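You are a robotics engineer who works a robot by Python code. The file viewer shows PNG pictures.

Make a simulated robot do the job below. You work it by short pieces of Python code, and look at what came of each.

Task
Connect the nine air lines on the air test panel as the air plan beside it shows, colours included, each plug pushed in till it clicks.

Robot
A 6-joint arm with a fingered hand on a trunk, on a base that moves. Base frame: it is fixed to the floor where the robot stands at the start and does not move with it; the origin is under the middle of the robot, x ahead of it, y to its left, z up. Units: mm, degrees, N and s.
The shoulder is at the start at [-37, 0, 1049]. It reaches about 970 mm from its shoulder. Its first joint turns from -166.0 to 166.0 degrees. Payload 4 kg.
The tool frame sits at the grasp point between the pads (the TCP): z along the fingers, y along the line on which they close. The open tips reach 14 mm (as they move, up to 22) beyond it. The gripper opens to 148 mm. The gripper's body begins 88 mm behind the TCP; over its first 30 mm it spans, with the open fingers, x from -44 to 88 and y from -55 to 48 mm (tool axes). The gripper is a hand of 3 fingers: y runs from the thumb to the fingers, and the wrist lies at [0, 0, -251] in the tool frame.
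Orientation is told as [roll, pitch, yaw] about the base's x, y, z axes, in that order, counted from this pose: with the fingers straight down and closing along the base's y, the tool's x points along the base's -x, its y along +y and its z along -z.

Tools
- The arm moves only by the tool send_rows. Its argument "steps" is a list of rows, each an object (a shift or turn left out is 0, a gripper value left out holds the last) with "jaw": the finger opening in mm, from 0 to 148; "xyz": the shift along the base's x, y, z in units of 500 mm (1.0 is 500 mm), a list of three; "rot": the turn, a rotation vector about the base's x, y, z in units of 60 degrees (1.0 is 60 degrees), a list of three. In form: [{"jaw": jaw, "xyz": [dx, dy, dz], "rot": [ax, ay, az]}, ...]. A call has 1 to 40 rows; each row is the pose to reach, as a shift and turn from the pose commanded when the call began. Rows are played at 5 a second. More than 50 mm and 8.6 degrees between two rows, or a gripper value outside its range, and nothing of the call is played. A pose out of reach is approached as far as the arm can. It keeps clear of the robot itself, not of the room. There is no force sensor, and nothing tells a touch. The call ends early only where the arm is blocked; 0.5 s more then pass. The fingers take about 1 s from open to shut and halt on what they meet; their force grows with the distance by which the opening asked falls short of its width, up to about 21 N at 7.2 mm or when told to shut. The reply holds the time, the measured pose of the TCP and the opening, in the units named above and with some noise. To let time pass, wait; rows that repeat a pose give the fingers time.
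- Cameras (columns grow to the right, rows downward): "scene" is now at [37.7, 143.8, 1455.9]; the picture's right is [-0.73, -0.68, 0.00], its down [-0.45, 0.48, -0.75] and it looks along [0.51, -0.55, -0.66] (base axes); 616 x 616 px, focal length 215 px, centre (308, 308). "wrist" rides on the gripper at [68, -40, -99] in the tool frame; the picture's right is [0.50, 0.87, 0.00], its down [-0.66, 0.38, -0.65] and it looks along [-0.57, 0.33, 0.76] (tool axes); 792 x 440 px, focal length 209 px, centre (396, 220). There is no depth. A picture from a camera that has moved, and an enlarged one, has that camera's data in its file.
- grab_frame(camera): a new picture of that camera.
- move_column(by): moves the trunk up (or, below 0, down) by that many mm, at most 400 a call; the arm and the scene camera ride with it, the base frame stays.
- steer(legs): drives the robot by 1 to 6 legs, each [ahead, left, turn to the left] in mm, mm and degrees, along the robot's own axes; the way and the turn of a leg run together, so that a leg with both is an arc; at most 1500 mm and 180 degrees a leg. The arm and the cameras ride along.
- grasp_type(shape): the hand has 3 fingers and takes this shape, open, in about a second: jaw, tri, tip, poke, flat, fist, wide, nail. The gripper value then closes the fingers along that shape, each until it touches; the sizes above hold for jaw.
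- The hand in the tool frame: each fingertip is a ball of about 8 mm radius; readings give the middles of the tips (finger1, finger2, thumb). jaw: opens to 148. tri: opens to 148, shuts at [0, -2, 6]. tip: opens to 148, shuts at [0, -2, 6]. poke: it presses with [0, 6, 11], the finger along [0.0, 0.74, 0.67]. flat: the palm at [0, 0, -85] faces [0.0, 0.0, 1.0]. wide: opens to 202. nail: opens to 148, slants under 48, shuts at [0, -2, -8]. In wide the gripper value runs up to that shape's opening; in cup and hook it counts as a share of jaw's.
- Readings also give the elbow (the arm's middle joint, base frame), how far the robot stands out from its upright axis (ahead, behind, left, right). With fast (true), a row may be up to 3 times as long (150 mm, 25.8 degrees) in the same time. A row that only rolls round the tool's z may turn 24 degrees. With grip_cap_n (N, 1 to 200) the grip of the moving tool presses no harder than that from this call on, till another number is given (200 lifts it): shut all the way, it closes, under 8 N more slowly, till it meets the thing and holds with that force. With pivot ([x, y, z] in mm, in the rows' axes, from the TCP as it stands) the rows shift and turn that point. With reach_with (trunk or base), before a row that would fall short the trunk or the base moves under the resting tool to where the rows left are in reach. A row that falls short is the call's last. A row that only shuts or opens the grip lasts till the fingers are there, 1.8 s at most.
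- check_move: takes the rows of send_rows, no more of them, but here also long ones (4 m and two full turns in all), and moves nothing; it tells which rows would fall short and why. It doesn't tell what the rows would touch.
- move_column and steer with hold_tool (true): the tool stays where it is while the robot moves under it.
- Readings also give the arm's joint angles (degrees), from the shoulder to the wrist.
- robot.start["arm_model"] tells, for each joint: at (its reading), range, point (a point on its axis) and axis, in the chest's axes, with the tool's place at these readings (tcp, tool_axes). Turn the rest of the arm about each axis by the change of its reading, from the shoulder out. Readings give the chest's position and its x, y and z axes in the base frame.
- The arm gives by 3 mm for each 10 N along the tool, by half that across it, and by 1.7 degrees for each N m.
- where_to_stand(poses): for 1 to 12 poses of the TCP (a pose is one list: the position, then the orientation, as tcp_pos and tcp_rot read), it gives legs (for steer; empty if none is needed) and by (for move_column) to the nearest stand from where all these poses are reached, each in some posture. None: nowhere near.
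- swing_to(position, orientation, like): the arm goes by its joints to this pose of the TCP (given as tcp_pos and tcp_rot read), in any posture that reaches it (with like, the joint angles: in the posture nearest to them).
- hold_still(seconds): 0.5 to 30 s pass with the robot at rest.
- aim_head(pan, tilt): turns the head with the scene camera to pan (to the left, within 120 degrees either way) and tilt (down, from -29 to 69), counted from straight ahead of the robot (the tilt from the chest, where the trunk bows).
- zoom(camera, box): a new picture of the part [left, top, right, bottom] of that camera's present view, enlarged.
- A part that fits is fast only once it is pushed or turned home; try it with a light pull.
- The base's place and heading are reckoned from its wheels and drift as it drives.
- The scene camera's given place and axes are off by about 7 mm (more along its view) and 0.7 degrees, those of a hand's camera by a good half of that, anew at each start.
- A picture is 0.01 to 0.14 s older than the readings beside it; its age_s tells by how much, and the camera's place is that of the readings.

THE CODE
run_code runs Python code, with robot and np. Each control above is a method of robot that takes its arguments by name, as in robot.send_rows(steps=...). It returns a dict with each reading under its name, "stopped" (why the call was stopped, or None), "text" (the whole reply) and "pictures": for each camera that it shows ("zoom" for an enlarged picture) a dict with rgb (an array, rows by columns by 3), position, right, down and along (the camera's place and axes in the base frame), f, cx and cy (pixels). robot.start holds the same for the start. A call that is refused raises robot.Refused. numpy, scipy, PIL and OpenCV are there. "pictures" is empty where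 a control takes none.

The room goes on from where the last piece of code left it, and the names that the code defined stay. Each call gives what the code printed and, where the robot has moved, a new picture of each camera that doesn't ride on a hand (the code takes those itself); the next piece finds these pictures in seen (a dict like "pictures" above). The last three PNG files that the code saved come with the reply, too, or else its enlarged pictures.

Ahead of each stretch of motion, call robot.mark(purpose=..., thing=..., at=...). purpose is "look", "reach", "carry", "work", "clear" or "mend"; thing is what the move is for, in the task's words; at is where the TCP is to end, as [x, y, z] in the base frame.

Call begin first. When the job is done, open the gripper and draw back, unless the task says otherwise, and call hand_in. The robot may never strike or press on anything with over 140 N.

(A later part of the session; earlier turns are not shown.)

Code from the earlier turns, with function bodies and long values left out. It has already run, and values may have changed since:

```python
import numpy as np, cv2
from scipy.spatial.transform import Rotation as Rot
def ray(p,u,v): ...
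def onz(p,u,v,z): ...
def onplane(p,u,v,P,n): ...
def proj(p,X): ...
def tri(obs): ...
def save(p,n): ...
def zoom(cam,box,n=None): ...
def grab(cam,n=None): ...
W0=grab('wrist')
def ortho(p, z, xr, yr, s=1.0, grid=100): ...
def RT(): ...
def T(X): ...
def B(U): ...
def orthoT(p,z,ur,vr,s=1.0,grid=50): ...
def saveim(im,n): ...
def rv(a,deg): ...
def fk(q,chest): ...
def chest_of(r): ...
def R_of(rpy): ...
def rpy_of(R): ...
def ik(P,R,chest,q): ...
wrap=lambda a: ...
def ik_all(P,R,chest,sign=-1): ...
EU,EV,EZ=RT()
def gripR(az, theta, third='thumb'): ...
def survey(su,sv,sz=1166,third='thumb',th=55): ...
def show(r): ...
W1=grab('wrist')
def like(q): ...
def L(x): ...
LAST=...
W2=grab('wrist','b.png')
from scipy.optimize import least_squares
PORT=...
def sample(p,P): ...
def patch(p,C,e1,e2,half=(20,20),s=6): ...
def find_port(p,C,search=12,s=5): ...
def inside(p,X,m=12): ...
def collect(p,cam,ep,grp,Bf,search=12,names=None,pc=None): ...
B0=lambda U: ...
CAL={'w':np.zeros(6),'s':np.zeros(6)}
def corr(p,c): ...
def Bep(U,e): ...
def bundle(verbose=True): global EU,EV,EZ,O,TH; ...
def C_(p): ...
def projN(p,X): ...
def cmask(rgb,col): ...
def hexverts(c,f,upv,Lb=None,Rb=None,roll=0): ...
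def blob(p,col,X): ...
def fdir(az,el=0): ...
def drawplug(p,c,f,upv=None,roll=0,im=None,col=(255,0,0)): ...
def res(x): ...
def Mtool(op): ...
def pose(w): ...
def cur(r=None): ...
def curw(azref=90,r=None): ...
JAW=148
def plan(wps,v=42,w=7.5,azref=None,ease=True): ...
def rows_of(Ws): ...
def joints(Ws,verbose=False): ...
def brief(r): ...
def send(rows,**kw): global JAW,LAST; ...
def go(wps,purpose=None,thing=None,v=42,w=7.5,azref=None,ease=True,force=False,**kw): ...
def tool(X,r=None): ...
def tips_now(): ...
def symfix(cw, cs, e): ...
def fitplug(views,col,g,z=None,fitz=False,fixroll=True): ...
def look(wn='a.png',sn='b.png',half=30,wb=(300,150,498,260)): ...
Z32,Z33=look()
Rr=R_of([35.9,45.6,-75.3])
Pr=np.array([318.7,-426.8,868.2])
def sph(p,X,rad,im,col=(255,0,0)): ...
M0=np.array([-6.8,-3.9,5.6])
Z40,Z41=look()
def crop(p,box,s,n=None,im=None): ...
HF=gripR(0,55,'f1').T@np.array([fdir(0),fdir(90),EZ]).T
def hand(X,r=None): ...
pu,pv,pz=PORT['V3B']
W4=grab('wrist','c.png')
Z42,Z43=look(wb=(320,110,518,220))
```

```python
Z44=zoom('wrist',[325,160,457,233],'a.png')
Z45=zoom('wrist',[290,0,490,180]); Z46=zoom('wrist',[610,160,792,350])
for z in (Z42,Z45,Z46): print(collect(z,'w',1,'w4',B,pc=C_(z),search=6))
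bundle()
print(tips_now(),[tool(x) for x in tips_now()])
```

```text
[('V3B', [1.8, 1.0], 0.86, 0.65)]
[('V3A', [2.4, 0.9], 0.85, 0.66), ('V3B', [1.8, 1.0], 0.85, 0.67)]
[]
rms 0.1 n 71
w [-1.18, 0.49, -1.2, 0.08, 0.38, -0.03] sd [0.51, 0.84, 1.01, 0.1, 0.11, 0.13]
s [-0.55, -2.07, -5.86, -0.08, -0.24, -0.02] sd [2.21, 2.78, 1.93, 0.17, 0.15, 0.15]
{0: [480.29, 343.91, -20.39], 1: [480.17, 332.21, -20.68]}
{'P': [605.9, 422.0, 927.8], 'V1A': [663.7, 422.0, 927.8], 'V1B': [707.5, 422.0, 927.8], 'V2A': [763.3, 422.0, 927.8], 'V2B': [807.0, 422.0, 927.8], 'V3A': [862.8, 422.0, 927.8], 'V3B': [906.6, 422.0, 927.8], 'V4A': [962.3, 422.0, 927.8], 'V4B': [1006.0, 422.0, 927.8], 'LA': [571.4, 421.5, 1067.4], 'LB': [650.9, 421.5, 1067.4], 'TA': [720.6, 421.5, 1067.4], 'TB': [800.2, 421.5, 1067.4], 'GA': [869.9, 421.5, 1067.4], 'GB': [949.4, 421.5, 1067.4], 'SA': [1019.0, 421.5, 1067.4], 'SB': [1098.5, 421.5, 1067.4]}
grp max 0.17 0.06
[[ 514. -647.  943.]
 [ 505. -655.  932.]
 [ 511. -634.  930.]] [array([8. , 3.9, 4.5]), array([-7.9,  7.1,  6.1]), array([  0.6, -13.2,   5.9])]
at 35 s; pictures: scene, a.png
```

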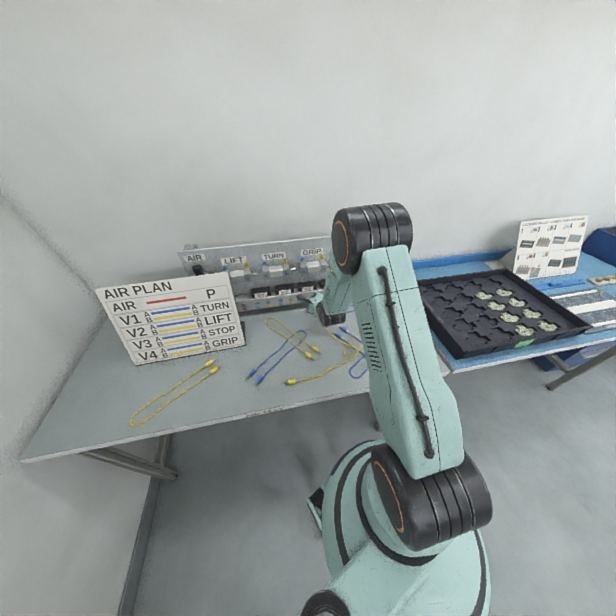

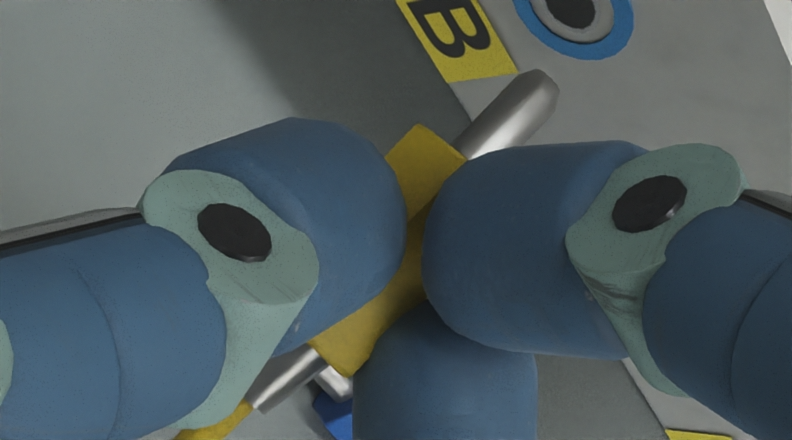

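```python
def camtool(p):
    # calibrated hand camera in the tool frame (fixed mount)
    Rc=np.array([WT['right'],WT['down'],WT['along']]).T
    q=dict(p); q.update(position=WT['position'],right=Rc[:,0],down=Rc[:,1],along=Rc[:,2]); return corr(q,CAL['w'])
P_,R_=cur(); print(tool(Z44['position']),[np.round(R_.T@Z44[k],4).tolist() for k in ('right','down','along')])
P0_,R0_=np.array(robot.start['tcp_pos']),R_of(robot.start['tcp_rot']); print(R0_.T@(W0['position']-P0_),[np.round(R0_.T@W0[k],4).tolist() for k in ('right','down','along')])
WT=dict(position=tool(Z44['position']),**{k:R_.T@Z44[k] for k in ('right','down','along')})
def inhand(p,nose,fer,Ln=45.5,lat=0.3):
    q=camtool(p); o,d1=ray(q,*nose); _,d2=ray(q,*fer)
    def pts(x): return HF.T@(o+d1*x[0]-M0),HF.T@(o+d2*x[1]-M0)
    def res(x):
        a,b=pts(x); t=(0-b[0])/(a[0]-b[0]); c=b+(a-b)*t
        return [(np.linalg.norm(a-b)-Ln)/0.3,(c[1]-lat)/0.7]
    s=least_squares(res,[155,120]); a,b=pts(s.x); f=(a-b)/np.linalg.norm(a-b)
    print('nose',a,'fer',b,'yaw %.1f pitch %.1f'%(np.degrees(np.arctan2(f[1],f[0])),np.degrees(np.arcsin(f[2]))),s.fun)
    return a,b
for Ln in (45,46):
    inhand(Z40,(423,118),(270,320),Ln); inhand(Z44,(535,92),(250,402),Ln)
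print([HF.T@(np.array(t)-M0) for t in LAST['fingertips']])
crop(Z44,(220,50,580,440),2.4,'a.png');
```

```text
[ 68.9 -38.4 -99.8] [[0.5006, 0.8657, -0.0022], [-0.6553, 0.3772, -0.6544], [-0.5657, 0.329, 0.7562]]
[ 68.3 -40.5 -99.2] [[0.5001, 0.8659, 0.0016], [-0.6558, 0.3801, -0.6523], [-0.5655, 0.3252, 0.758]]
nose [27.8  1.1  2.2] fer [-17.   -0.2  -1.9] yaw 1.7 pitch 5.3 [-0.  0.]
nose [24.6  6.3 14.6] fer [-13.3  -2.5  -8.2] yaw 13.0 pitch 30.4 [0.4 0.5]
nose [28.7  0.5  1.3] fer [-17.3   0.2  -1.3] yaw 0.3 pitch 3.2 [0. 0.]
nose [28.2  3.7 11. ] fer [-14.   -1.4  -6.5] yaw 6.8 pitch 22.4 [0. 0.]
[array([ 5.6,  0.9, 12.9]), array([  2.4, -10.4,   2.4]), array([ 1.6, 10.8,  0.7])]
at 35 s; pictures: a.png
```

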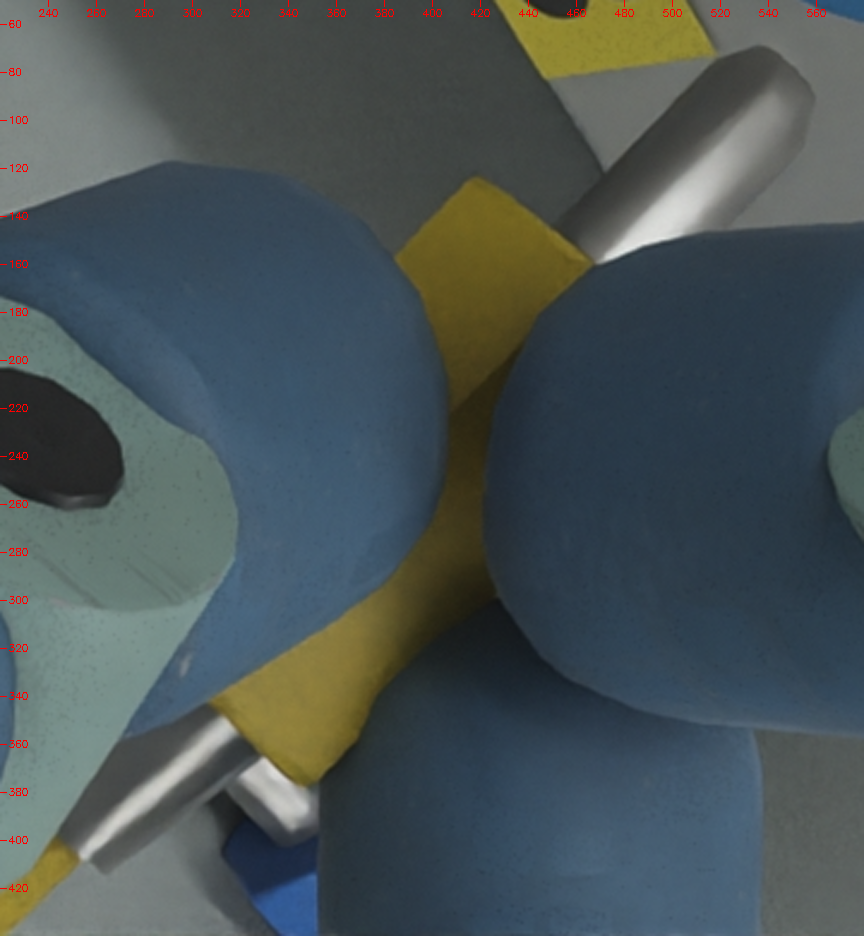

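```python
for z in (W4,Z42,Z44,Z45,Z46): print(z['position'],np.round(z['along'],4).tolist(),z['age_s'])
print(LAST['tcp_pos'],LAST['tcp_rot'])
print(Z32['position'],Rr.T@(Z32['position']-Pr))
print(Rot.from_matrix(R_of([35.3,45.1,-73.6])).inv().apply(W2['position']-np.array([293.3,-467.2,985.5])))
print(Rot.from_matrix(R_of([0,-0.1,-0.2])).inv().apply(W1['position']-np.array([11.1,-767.5,1340.4])))
Z47=zoom('wrist',[355,70,455,125],'a.png')
saveim(patch(C_(Z47),B(PORT['V3A']),EU,EZ,(14,14),16),'b.png')
```

```text
[ 474.1 -560.9 1028.9] [0.2095, -0.6806, -0.7021] 0.025
[ 474.1 -560.9 1028.9] [0.2095, -0.6806, -0.7021] 0.025
[ 474.1 -560.9 1028.9] [0.2095, -0.6806, -0.7021] 0.025
[ 474.1 -560.9 1028.9] [0.2095, -0.6806, -0.7021] 0.025
[ 474.1 -560.9 1028.9] [0.2095, -0.6806, -0.7021] 0.025
[505.6, -644.5, 938.3] [35.4, 45.6, -155.5]
[ 230.5 -444.4  957.4] [  67.5  -38.4 -100.1]
[ 68.7 -41.  -97.9]
[ 68.3 -38.3 -98.9]
at 35 s; pictures: a.png, b.png
```

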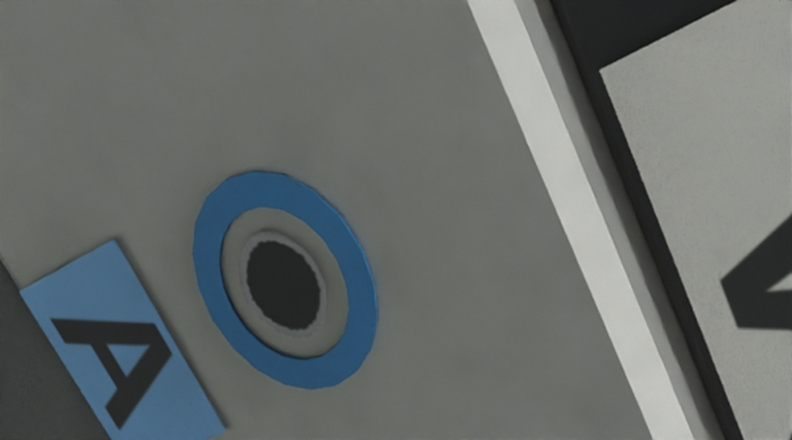

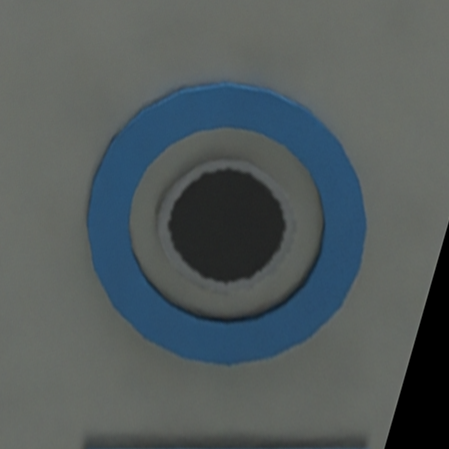

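```python
_r=np.array([0.5,0.866,0]); _a=np.array([-0.5657,0.3266,0.7572]); _a/=np.linalg.norm(_a); _d=np.cross(_a,_r)
WT=dict(position=np.array([68.3,-39.4,-99.1]),right=_r,down=_d,along=_a)
def sync(p):
    Rc=Rot.from_matrix(np.array([p['right'],p['down'],p['along']]).T).as_matrix()
    R=Rc@Rot.from_matrix(np.array([_r,_d,_a]).T).as_matrix().T
    LAST['est']=(np.array(p['position'])-R@WT['position'],R)
def cur(r=None):
    r=r or LAST
    if 'est' in r: return r['est']
    return np.array(r['tcp_pos'],float),R_of(r['tcp_rot'])
sync(Z44); print(curw())
def inhand(p,nose,fer,Ln=46.0,tips=None,syaw=3):
    q=camtool(p); o,d1=ray(q,*nose); _,d2=ray(q,*fer)
    def pts(x): return HF.T@(o+d1*x[0]-M0),HF.T@(o+d2*x[1]-M0)
    def res(x):
        a,b=pts(x); t=(0-b[0])/(a[0]-b[0]); c=b+(a-b)*t; f=(a-b)/np.linalg.norm(a-b)
        return [(np.linalg.norm(a-b)-Ln)/0.4,(c[1]-0.3)/0.7,np.degrees(f[1])/syaw]
    s=least_squares(res,[155,120]); a,b=pts(s.x); f=(a-b)/np.linalg.norm(a-b)
    print('nose',a,'fer',b,'yaw %.1f pitch %.1f'%(np.degrees(np.arctan2(f[1],f[0])),np.degrees(np.arcsin(f[2]))),s.fun)
    return HF@a+M0,HF@f       # nose centre and direction in tool axes
NT,FT=inhand(Z44,(535,92),(250,402))
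def w_for(tipU,az,th,ro=0,jaw=0):
    P,R=pose([0,0,0,az,th,ro]); tip=NT+3*FT
    return np.r_[np.array(tipU)-RT()@(R@(tip-M0)),az,th,ro,jaw]
def plugdir(w): 
    f=RT()@pose(w)[1]@FT; return np.degrees(np.arctan2(f[1],f[0])).round(1),np.degrees(np.arcsin(f[2])).round(1)
pu,pv,pz=PORT['V3B']
w=w_for([pu,pv-4,pz],88,43); print(w,plugdir(w))
r=go([w],'carry','yellow air line plug',v=10,w=4)
Z48=zoom('wrist',[335,150,467,223],'a.png'); sync(Z48); print(curw())
```

```text
[905.6 368.9 930.1  90.   55.3   0.2]
nose [28.9  4.   8.8] fer [-14.   -0.6  -8.1] yaw 6.2 pitch 21.4 [0.8 0.9 1.9]
[909.7 384.9 924.7  88.   43.    0.    0. ] (np.float64(93.8), np.float64(9.5))
stop None t 36.7 w [909.8 387.  923.7  88.3  43.   -0.1] op 9.2 tips [[6.8, 4.2, 4.6], [-9.9, 7.0, 5.4], [0.8, -12.2, 5.9]] q [18, 39, 0, 108, 6, -15, 58]
[908.2 385.9 924.   88.3  43.   -0.2]
at 37 s; pictures: scene, a.png
```

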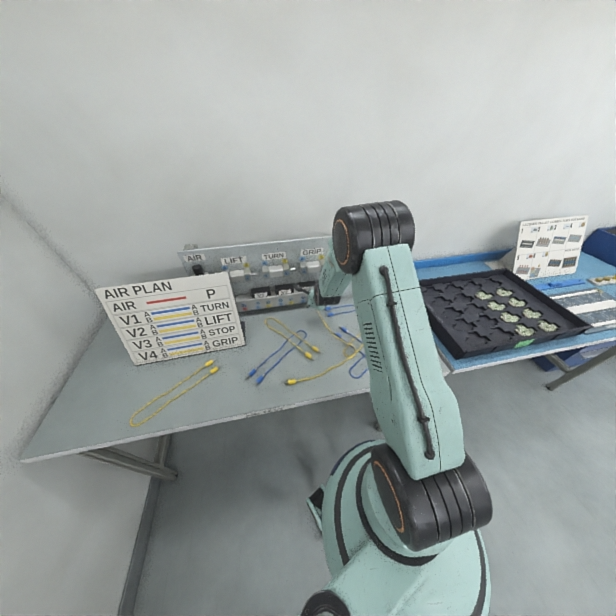

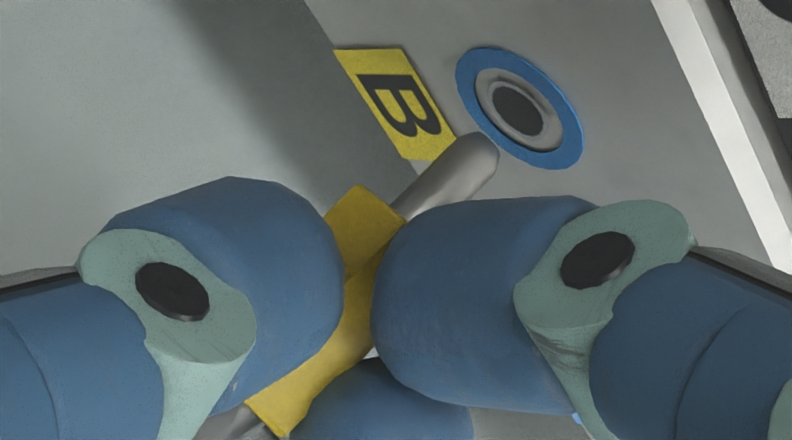

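```python
print(collect(Z48,'w',1,'w5',B,pc=C_(Z48),search=5,names=['V3B']))
def axis_overlay(p,name,n=None,s=None):
    q=C_(p); X,px,c1,c2=find_port(q,B(PORT[name]),4)
    if c1<0.5: X=B(PORT[name])
    im=p['rgb'].copy()
    for k in (0,5,10,15,20,30,40,50):
        c=proj(q,X-EV*k); cv2.circle(im,(int(c[0]*8-4),int(c[1]*8-4)),14,(255,0,0),-1,cv2.LINE_AA,3)
    if n: saveim(im,n)
    return X,im
X,im=axis_overlay(Z48,'V3B','a.png')
q=C_(Z48); o,dd=ray(q,476,155)
for vv in (412,414,416,418): print(T(onplane(q,476,155,B([0,vv,0]),EV))-T(X))
c=proj(C_(seen['scene']),X); Z49=zoom('scene',[c[0]-50,c[1]-50,c[0]+50,c[1]+50]); crop(Z49,(240,240,400,400),5,'b.png');
```

```text
[('V3B', [-2.3, 1.2], 0.84, 0.5)]
[ -2.9 -10.    4. ]
[-0.8 -8.   0.8]
[ 1.2 -6.  -2.5]
[ 3.3 -4.  -5.7]
at 37 s; pictures: a.png, b.png
```

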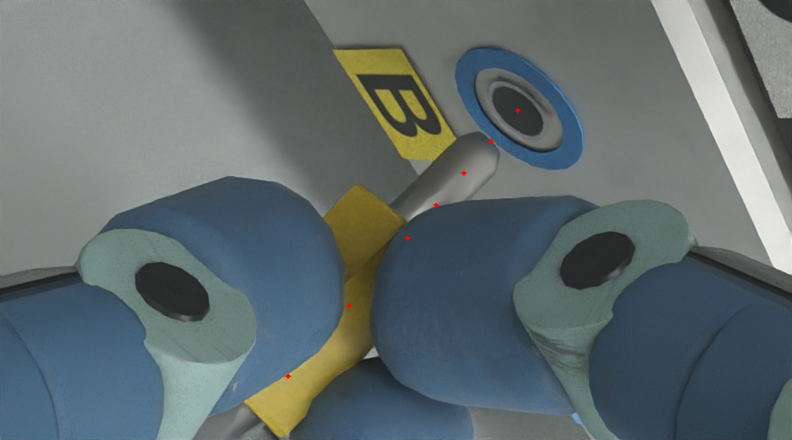

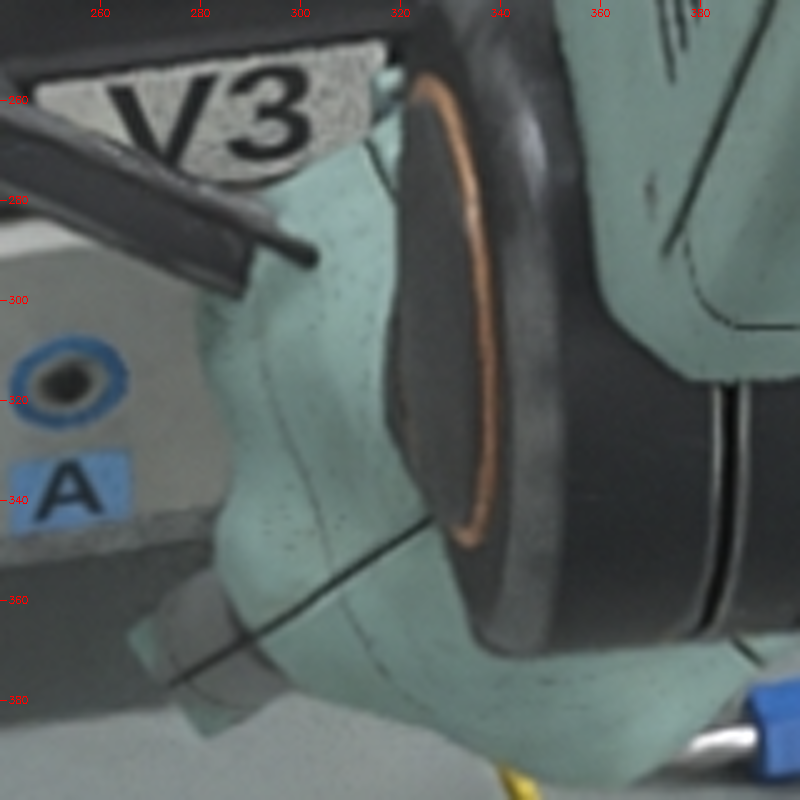

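```python
def rel(steps,jaw=None,**kw):
    # steps: (du,dv,dz[,dtheta[,jaw]]) from the commanded pose; the turn is about the pinch line
    P,R=cur(); w0=curw(kw.pop('az',90)); P0,R0=pose(w0); rows=[]
    for s in steps:
        w=w0.copy(); w[:3]+=s[:3]
        if len(s)>3: w[4]+=s[3]
        Pn,Rn=pose(w)
        j=s[4] if len(s)>4 else (JAW if jaw is None else jaw)
        rows.append(dict(jaw=float(j),xyz=[float(a) for a in (Pn-P0)/500],rot=[float(a) for a in np.degrees(Rot.from_matrix(Rn@R0.T).as_rotvec())/60]))
    return send(rows,**kw)
robot.mark(purpose='work',thing='yellow plug into V3 B',at=L(cur()[0]+EV*18))
r=rel([(0,3,0),(0,5.5,0),(0,8,0),(0,10,0)])
Z50=zoom('wrist',[335,150,467,223],'a.png'); sync(Z50); print(curw())
```

```text
stop None t 37.7 w [907.4 394.1 922.7  88.3  42.9  -0.1] op 9.3 tips [[6.8, 4.2, 4.6], [-9.6, 5.3, 6.1], [0.8, -12.2, 5.9]] q [18, 40, 0, 106, 6, -14, 58]
[908.6 393.4 923.2  88.2  43.   -0. ]
at 38 s; pictures: scene, a.png
```

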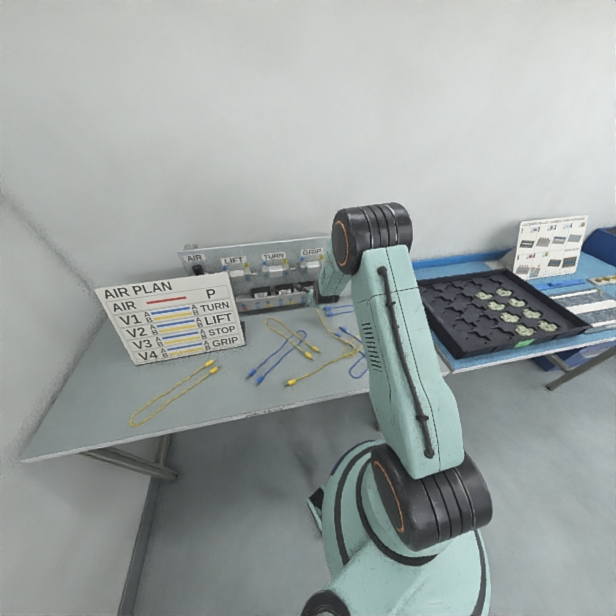

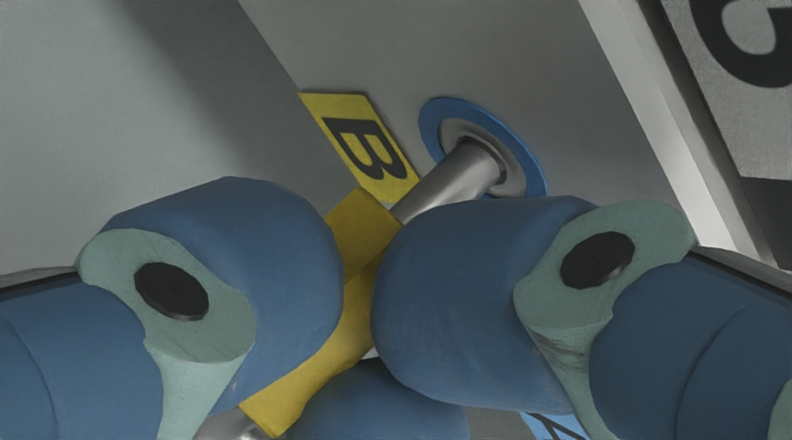

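```python
r=rel([(-0.3*k,0.8*k,1.1*k,4*k) for k in (1,2,3,4,5)])
Z51=zoom('wrist',[335,150,467,223],'a.png'); sync(Z51); print(curw())
```

```text
stop None t 39.3 w [905.3 399.  929.3  88.1  63.1  -0.1] op 10.4 tips [[7.9, 4.1, 3.9], [-8.4, 5.2, 3.4], [-0.4, -9.3, 3.6]] q [18, 44, 0, 115, 5, -47, 60]
[906.4 398.8 930.5  87.9  63.   -0.2]
at 39 s; pictures: scene, a.png
```

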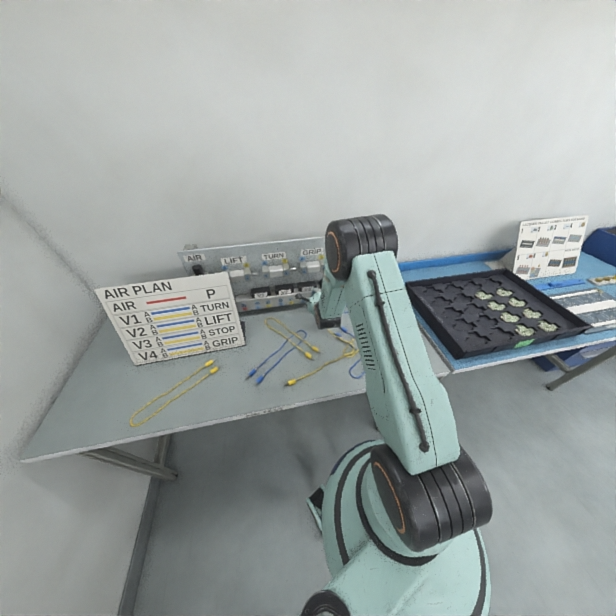

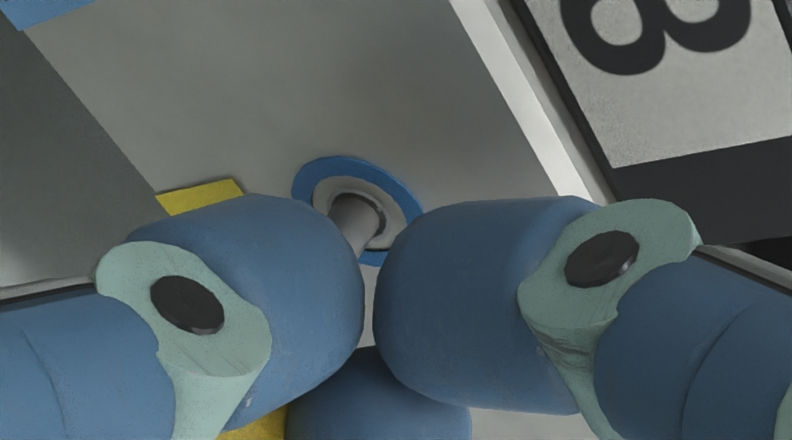

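```python
Z52=zoom('wrist',[290,165,470,265],'a.png')
W5=grab('wrist','c.png')
X,im=axis_overlay(Z52,'V3B','a.png')
c=proj(C_(seen['scene']),X); Z53=zoom('scene',[c[0]-50,c[1]-50,c[0]+50,c[1]+50],'b.png')
P,R=cur(); print([T(P+R@np.array(t)) for t in LAST['fingertips']])
```

```text
[array([906.2, 404.9, 946.1]), array([915. , 398. , 934.3]), array([898.5, 398.6, 933.9])]
at 39 s; pictures: c.png, a.png, b.png
```

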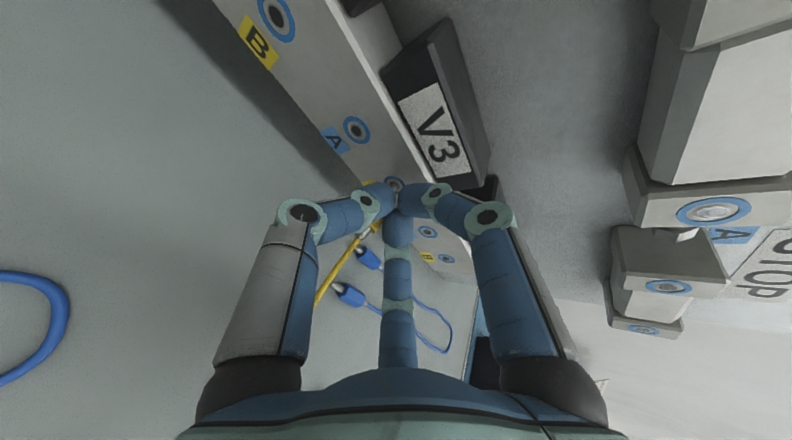

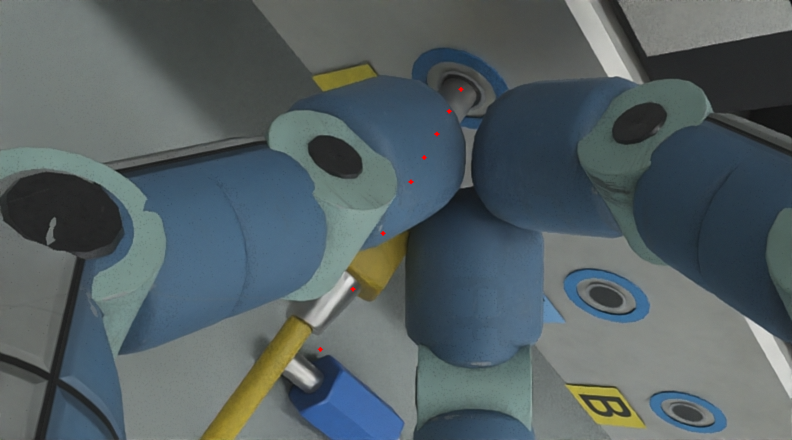

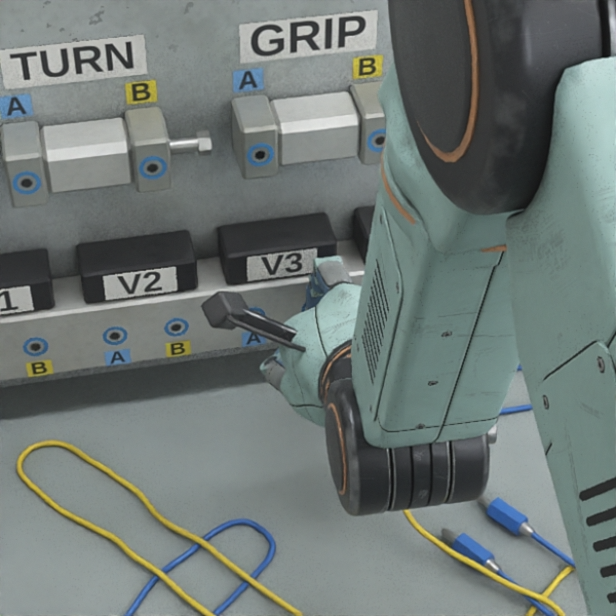

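```python
q=C_(Z52); print(T(onplane(q,303,323,X,EU))-T(X), T(X))
CC=np.array([0,0,5.0])
def w_c(U,az,th,ro=0,jaw=0):
    P,R=pose([0,0,0,az,th,ro]); return np.r_[np.array(U)-RT()@(R@(CC-M0)),az,th,ro,jaw]
Xp=T(X)
w0=curw(); wa=np.r_[w0,29]; wb=w_c(Xp+[0,-28,-1],90,85,0,29)
robot.mark(purpose='mend',thing='yellow plug in V3 B',at=L(pose(wb)[0]))
Ws=[wa,wa]+[wa+(wb-wa)*s for s in (0.25,0.55,0.85,1)]
print(joints(Ws))
r=send(rows_of(Ws))
Z54=zoom('wrist',[290,145,470,245]); sync(Z54); print(curw())
X,im=axis_overlay(Z54,'V3B','a.png')
W6=grab('wrist','c.png')
```

```text
[  0.  -45.8  -6.4] [905.4 422.  927.3]
(array([[ 17.4,  44. , 115.2,   5.5, -47.1,  59.8],
       [ 17.4,  44. , 115.2,   5.5, -47.1,  59.8],
       [ 17.4,  47.1, 116.2,   4.6, -56.6,  60.5],
       [ 17.6,  51.3, 116.4,   3.7, -67.6,  61. ],
       [ 17.7,  56. , 115.4,   3. , -77.9,  61.4],
       [ 17.8,  58.4, 114.4,   2.6, -82.7,  61.5]]), False)
stop None t 41.5 w [905.8 395.2 917.6  90.3  84.8   0. ] op 27.7 tips [[19.2, 10.4, 6.3], [-19.3, 11.4, 6.4], [0.0, -21.9, 5.7]] q [18, 58, 0, 114, 2, -82, 62]
[905.6 395.7 918.   90.4  84.8   0. ]
at 41 s; pictures: scene, a.png, c.png
```

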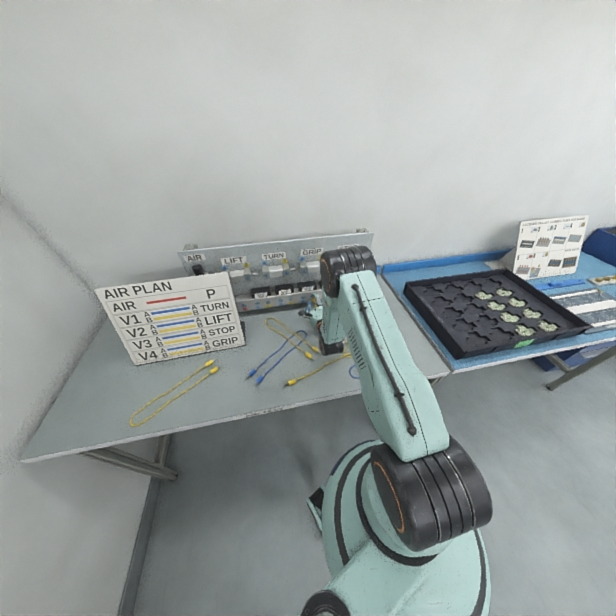

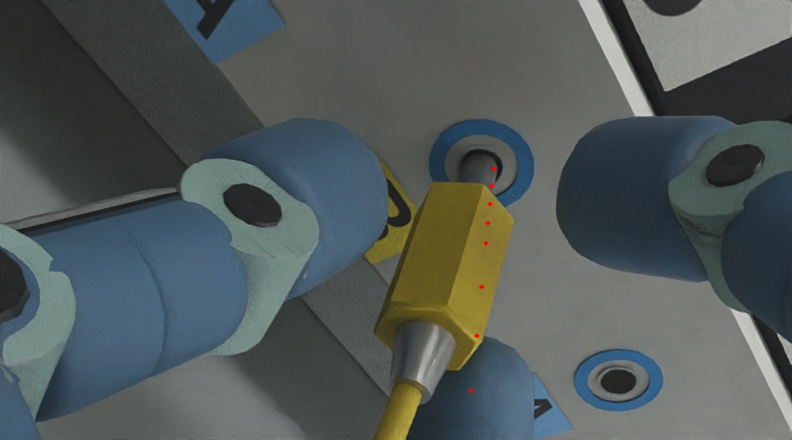

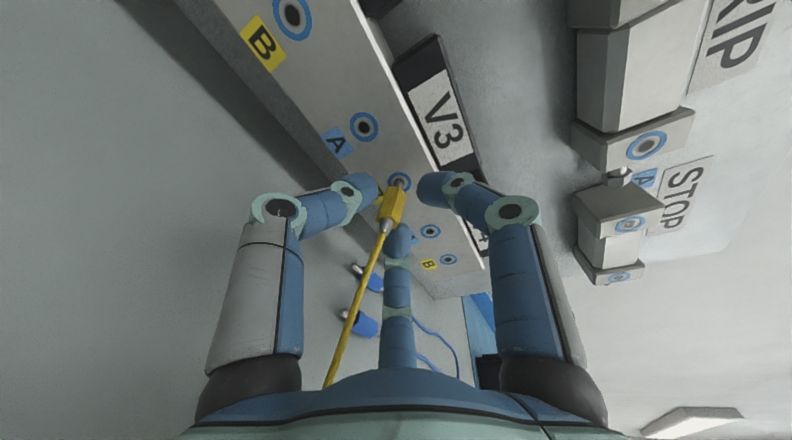

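```python
robot.mark(purpose='work',thing='yellow plug into V3 B',at=L(cur()[0]+EV*14))
r=rel([(0,0.5,0,0,19),(0,1.5,0,0,0),(0,2.5,0,0,0),(0,3,0,0,0)],grip_cap_n=21)
Z55=zoom('wrist',[325,150,470,230],'a.png'); sync(Z55); print(curw())
r=rel([(0,3,0),(0,6,0),(0,9,0),(0,12,0)])
Z56=zoom('wrist',[325,150,470,230],'b.png'); sync(Z56); print(curw())
```

```text
stop None t 42.7 w [905.6 395.7 917.9  90.5  84.9  -0. ] op 20.0 tips [[8.1, 4.0, 1.7], [-11.0, 8.2, 4.2], [0.3, -14.6, 4.0]] q [18, 59, 0, 114, 2, -82, 62]
[906.2 396.4 918.7  90.3  84.9  -0.1]
stop None t 43.8 w [905.3 402.5 917.8  90.4  84.9  -0.1] op 21.4 tips [[7.8, 4.6, 1.6], [-10.8, 6.9, 3.3], [0.1, -14.2, 3.2]] q [18, 59, 0, 112, 2, -81, 61]
[906.2 402.7 918.   90.5  84.9  -0.1]
at 44 s; pictures: scene, a.png, b.png
```

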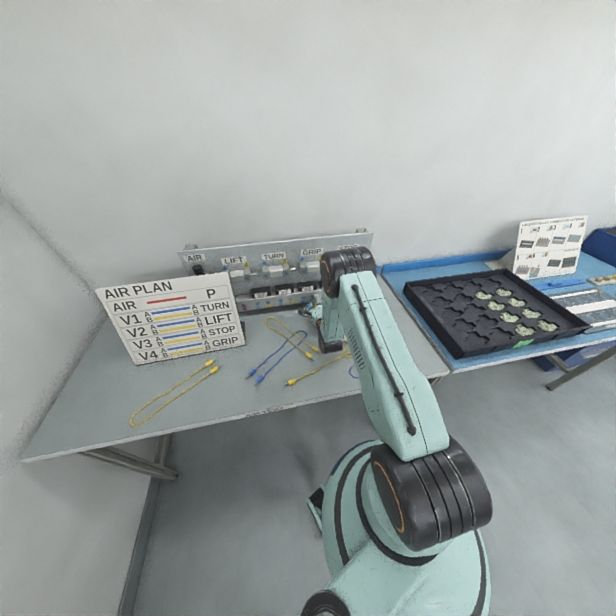

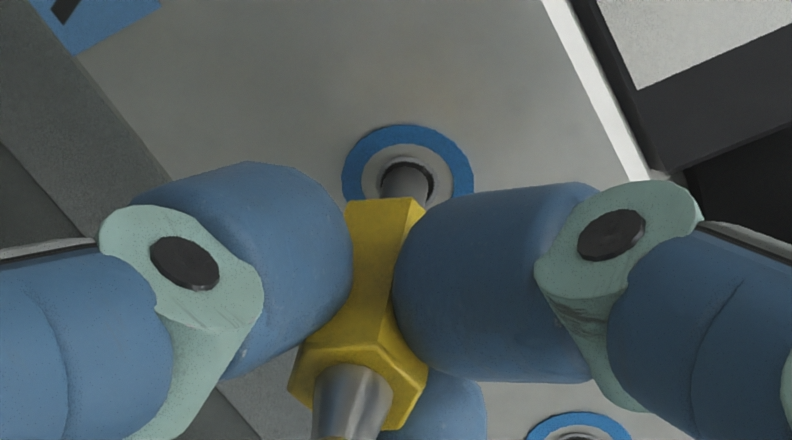

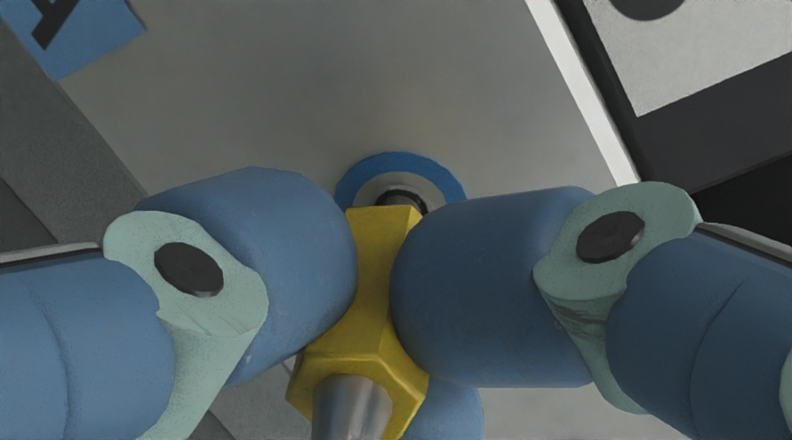

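```python
r=rel([(0,2,0),(0,4,0),(0,6,0)])
Z57=zoom('wrist',[325,150,470,230],'a.png'); sync(Z57); print(curw())
```

```text
stop None t 44.8 w [905.7 406.1 918.   90.5  84.8  -0.1] op 22.0 tips [[7.8, 4.6, 1.6], [-11.5, 8.2, 2.0], [0.1, -14.2, 3.2]] q [18, 59, 0, 112, 2, -80, 61]
[906.  406.  918.   90.3  84.9   0. ]
at 45 s; pictures: scene, a.png
```

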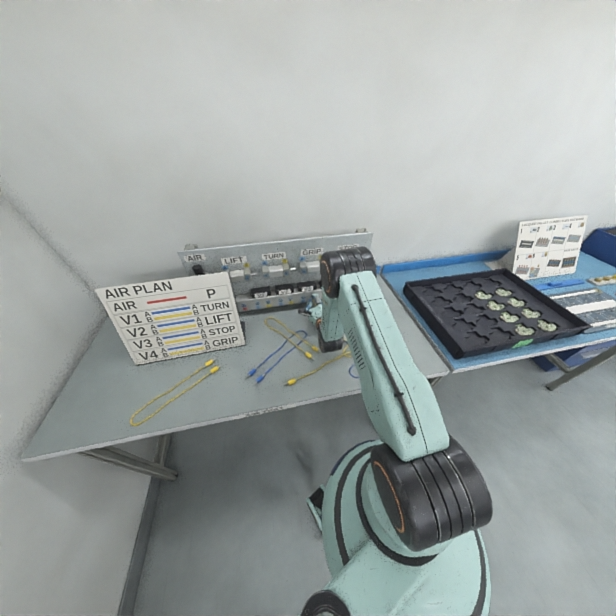

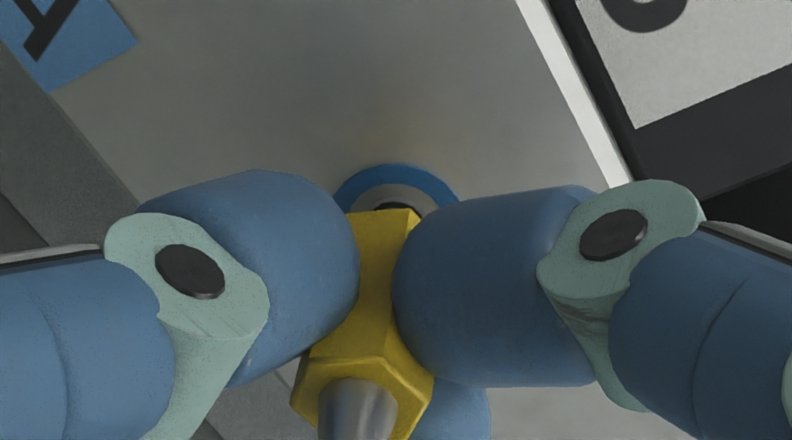

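```python
print(LAST['chest position'])
r=rel([(0,2,0),(0,4,0),(0,6,0)]); print(r['chest position'])
Z58=zoom('wrist',[325,150,470,230],'a.png'); sync(Z58); print(curw())
```

```text
[-124.3, -431.8, 1159.9]
stop None t 45.5 w [906.7 411.6 919.1  90.5  84.8  -0.1] op 21.8 tips [[7.5, 4.2, 1.5], [-10.3, 8.0, 2.0], [0.1, -14.2, 3.2]] q [18, 59, 0, 111, 2, -79, 61]
[-124.1, -431.9, 1160.0]
[904.9 410.7 919.1  90.4  84.8  -0. ]
at 46 s; pictures: scene, a.png
```

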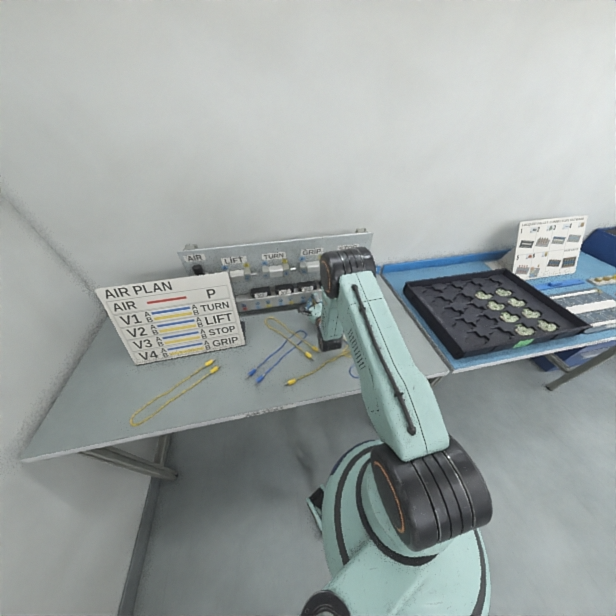

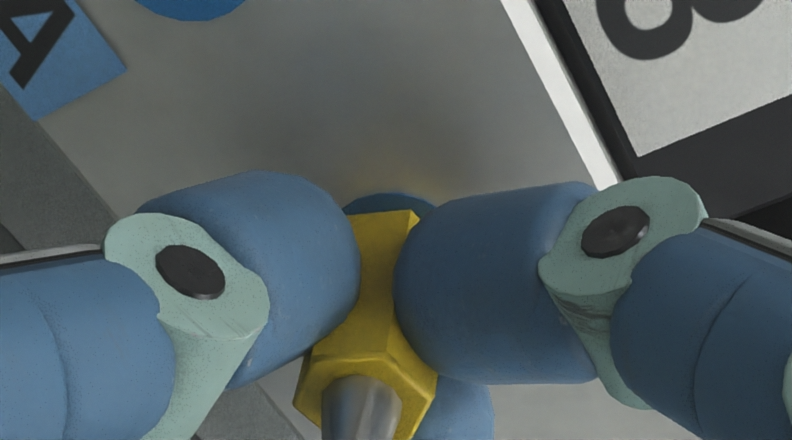

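```python
r=rel([(0,2,0),(0,4,0)]); print(r['chest position'])
Z59=zoom('wrist',[325,150,470,230],'a.png'); sync(Z59); print(curw())
```

```text
stop None t 46.2 w [906.3 410.4 918.6  90.5  84.7  -0.1] op 22.8 tips [[7.5, 4.2, 1.5], [-10.3, 8.0, 2.0], [0.1, -14.2, 3.2]] q [18, 59, 0, 110, 2, -79, 61]
[-125.8, -432.3, 1160.4]
[905.6 410.6 919.   90.4  84.7  -0.1]
at 46 s; pictures: scene, a.png
```

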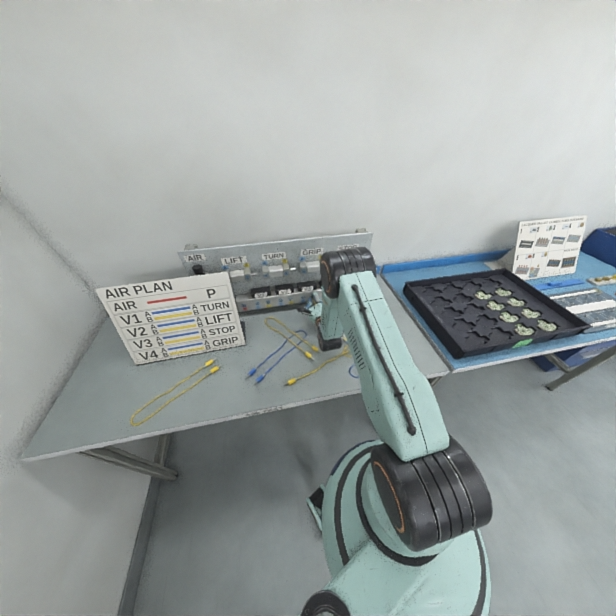

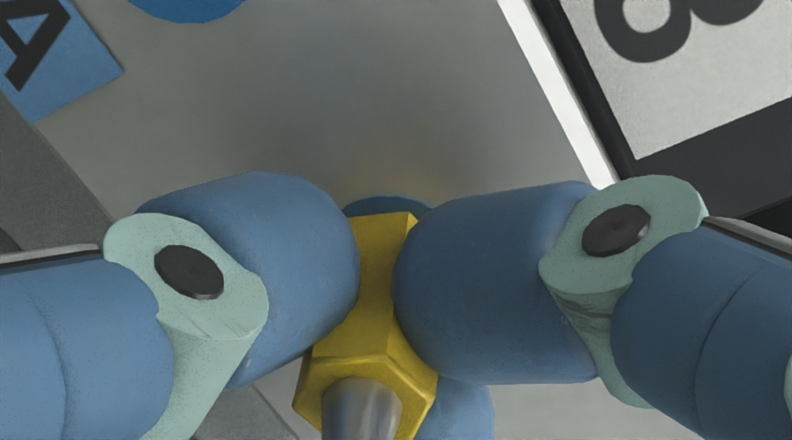

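```python
r=rel([(0,-8,0),(0,-15,0),(0,-20,0)]); print(r['chest position'])
Z60=zoom('wrist',[325,150,470,230],'a.png'); sync(Z60); print(curw())
```

```text
stop None t 47.2 w [905.8 408.3 917.9  90.3  85.   -0. ] op 20.8 tips [[8.2, 4.6, 1.4], [-10.3, 8.0, 2.0], [0.1, -14.2, 3.2]] q [18, 59, 0, 112, 2, -80, 61]
[-121.3, -434.3, 1159.7]
[906.  407.8 920.1  90.3  85.   -0. ]
at 47 s; pictures: scene, a.png
```

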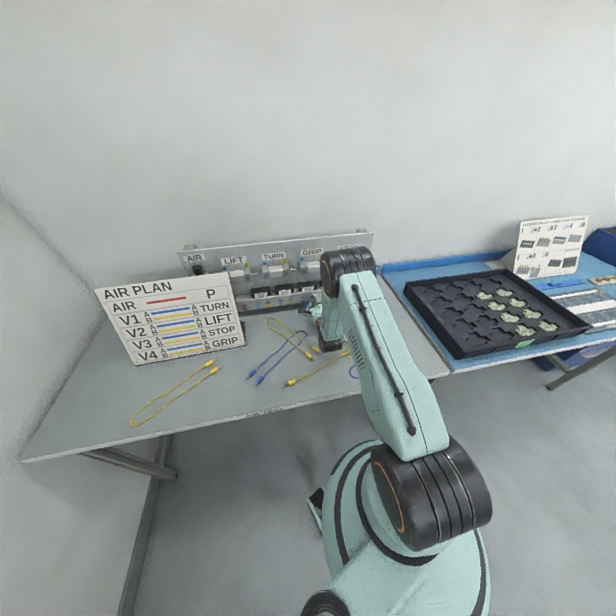

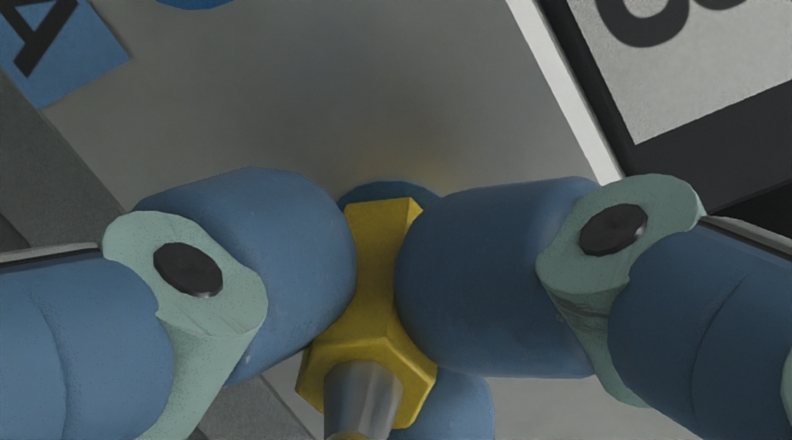

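```python
w0=curw()
r=rel([(0,0,0,0,30)])
r=go([[w0[0],w0[1]-28,w0[2]+3,90,83,0,30],[w0[0]+25,w0[1]-95,w0[2]+55,98,65,0,30]],'clear','yellow plug in V3 B',v=32)
W7=grab('wrist','a.png'); sync(W7)
S2=grab('scene'); Z61=zoom('scene',[235,265,405,435]); saveim(orthoT(C_(Z61),857,(600,1300),(-10,450),1.5),'b.png')
saveim(orthoT(C_(W7),857,(750,1250),(100,450),2),'c.png')
```

```text
stop None t 48.5 w [905.1 404.7 917.5  90.3  84.9  -0. ] op 30.7 tips [[18.1, 9.6, 4.6], [-17.7, 11.5, 5.1], [0.4, -22.6, 5.5]] q [18, 59, 0, 112, 2, -81, 61]
stop None t 50.2 w [933.5 312.2 973.5  98.   65.1   0.2] op 30.1 tips [[19.2, 12.1, 6.4], [-20.7, 11.4, 6.5], [-0.5, -22.3, 5.7]] q [28, 34, 0, 132, -17, -58, 65]
at 50 s; pictures: scene, a.png, b.png, c.png
```

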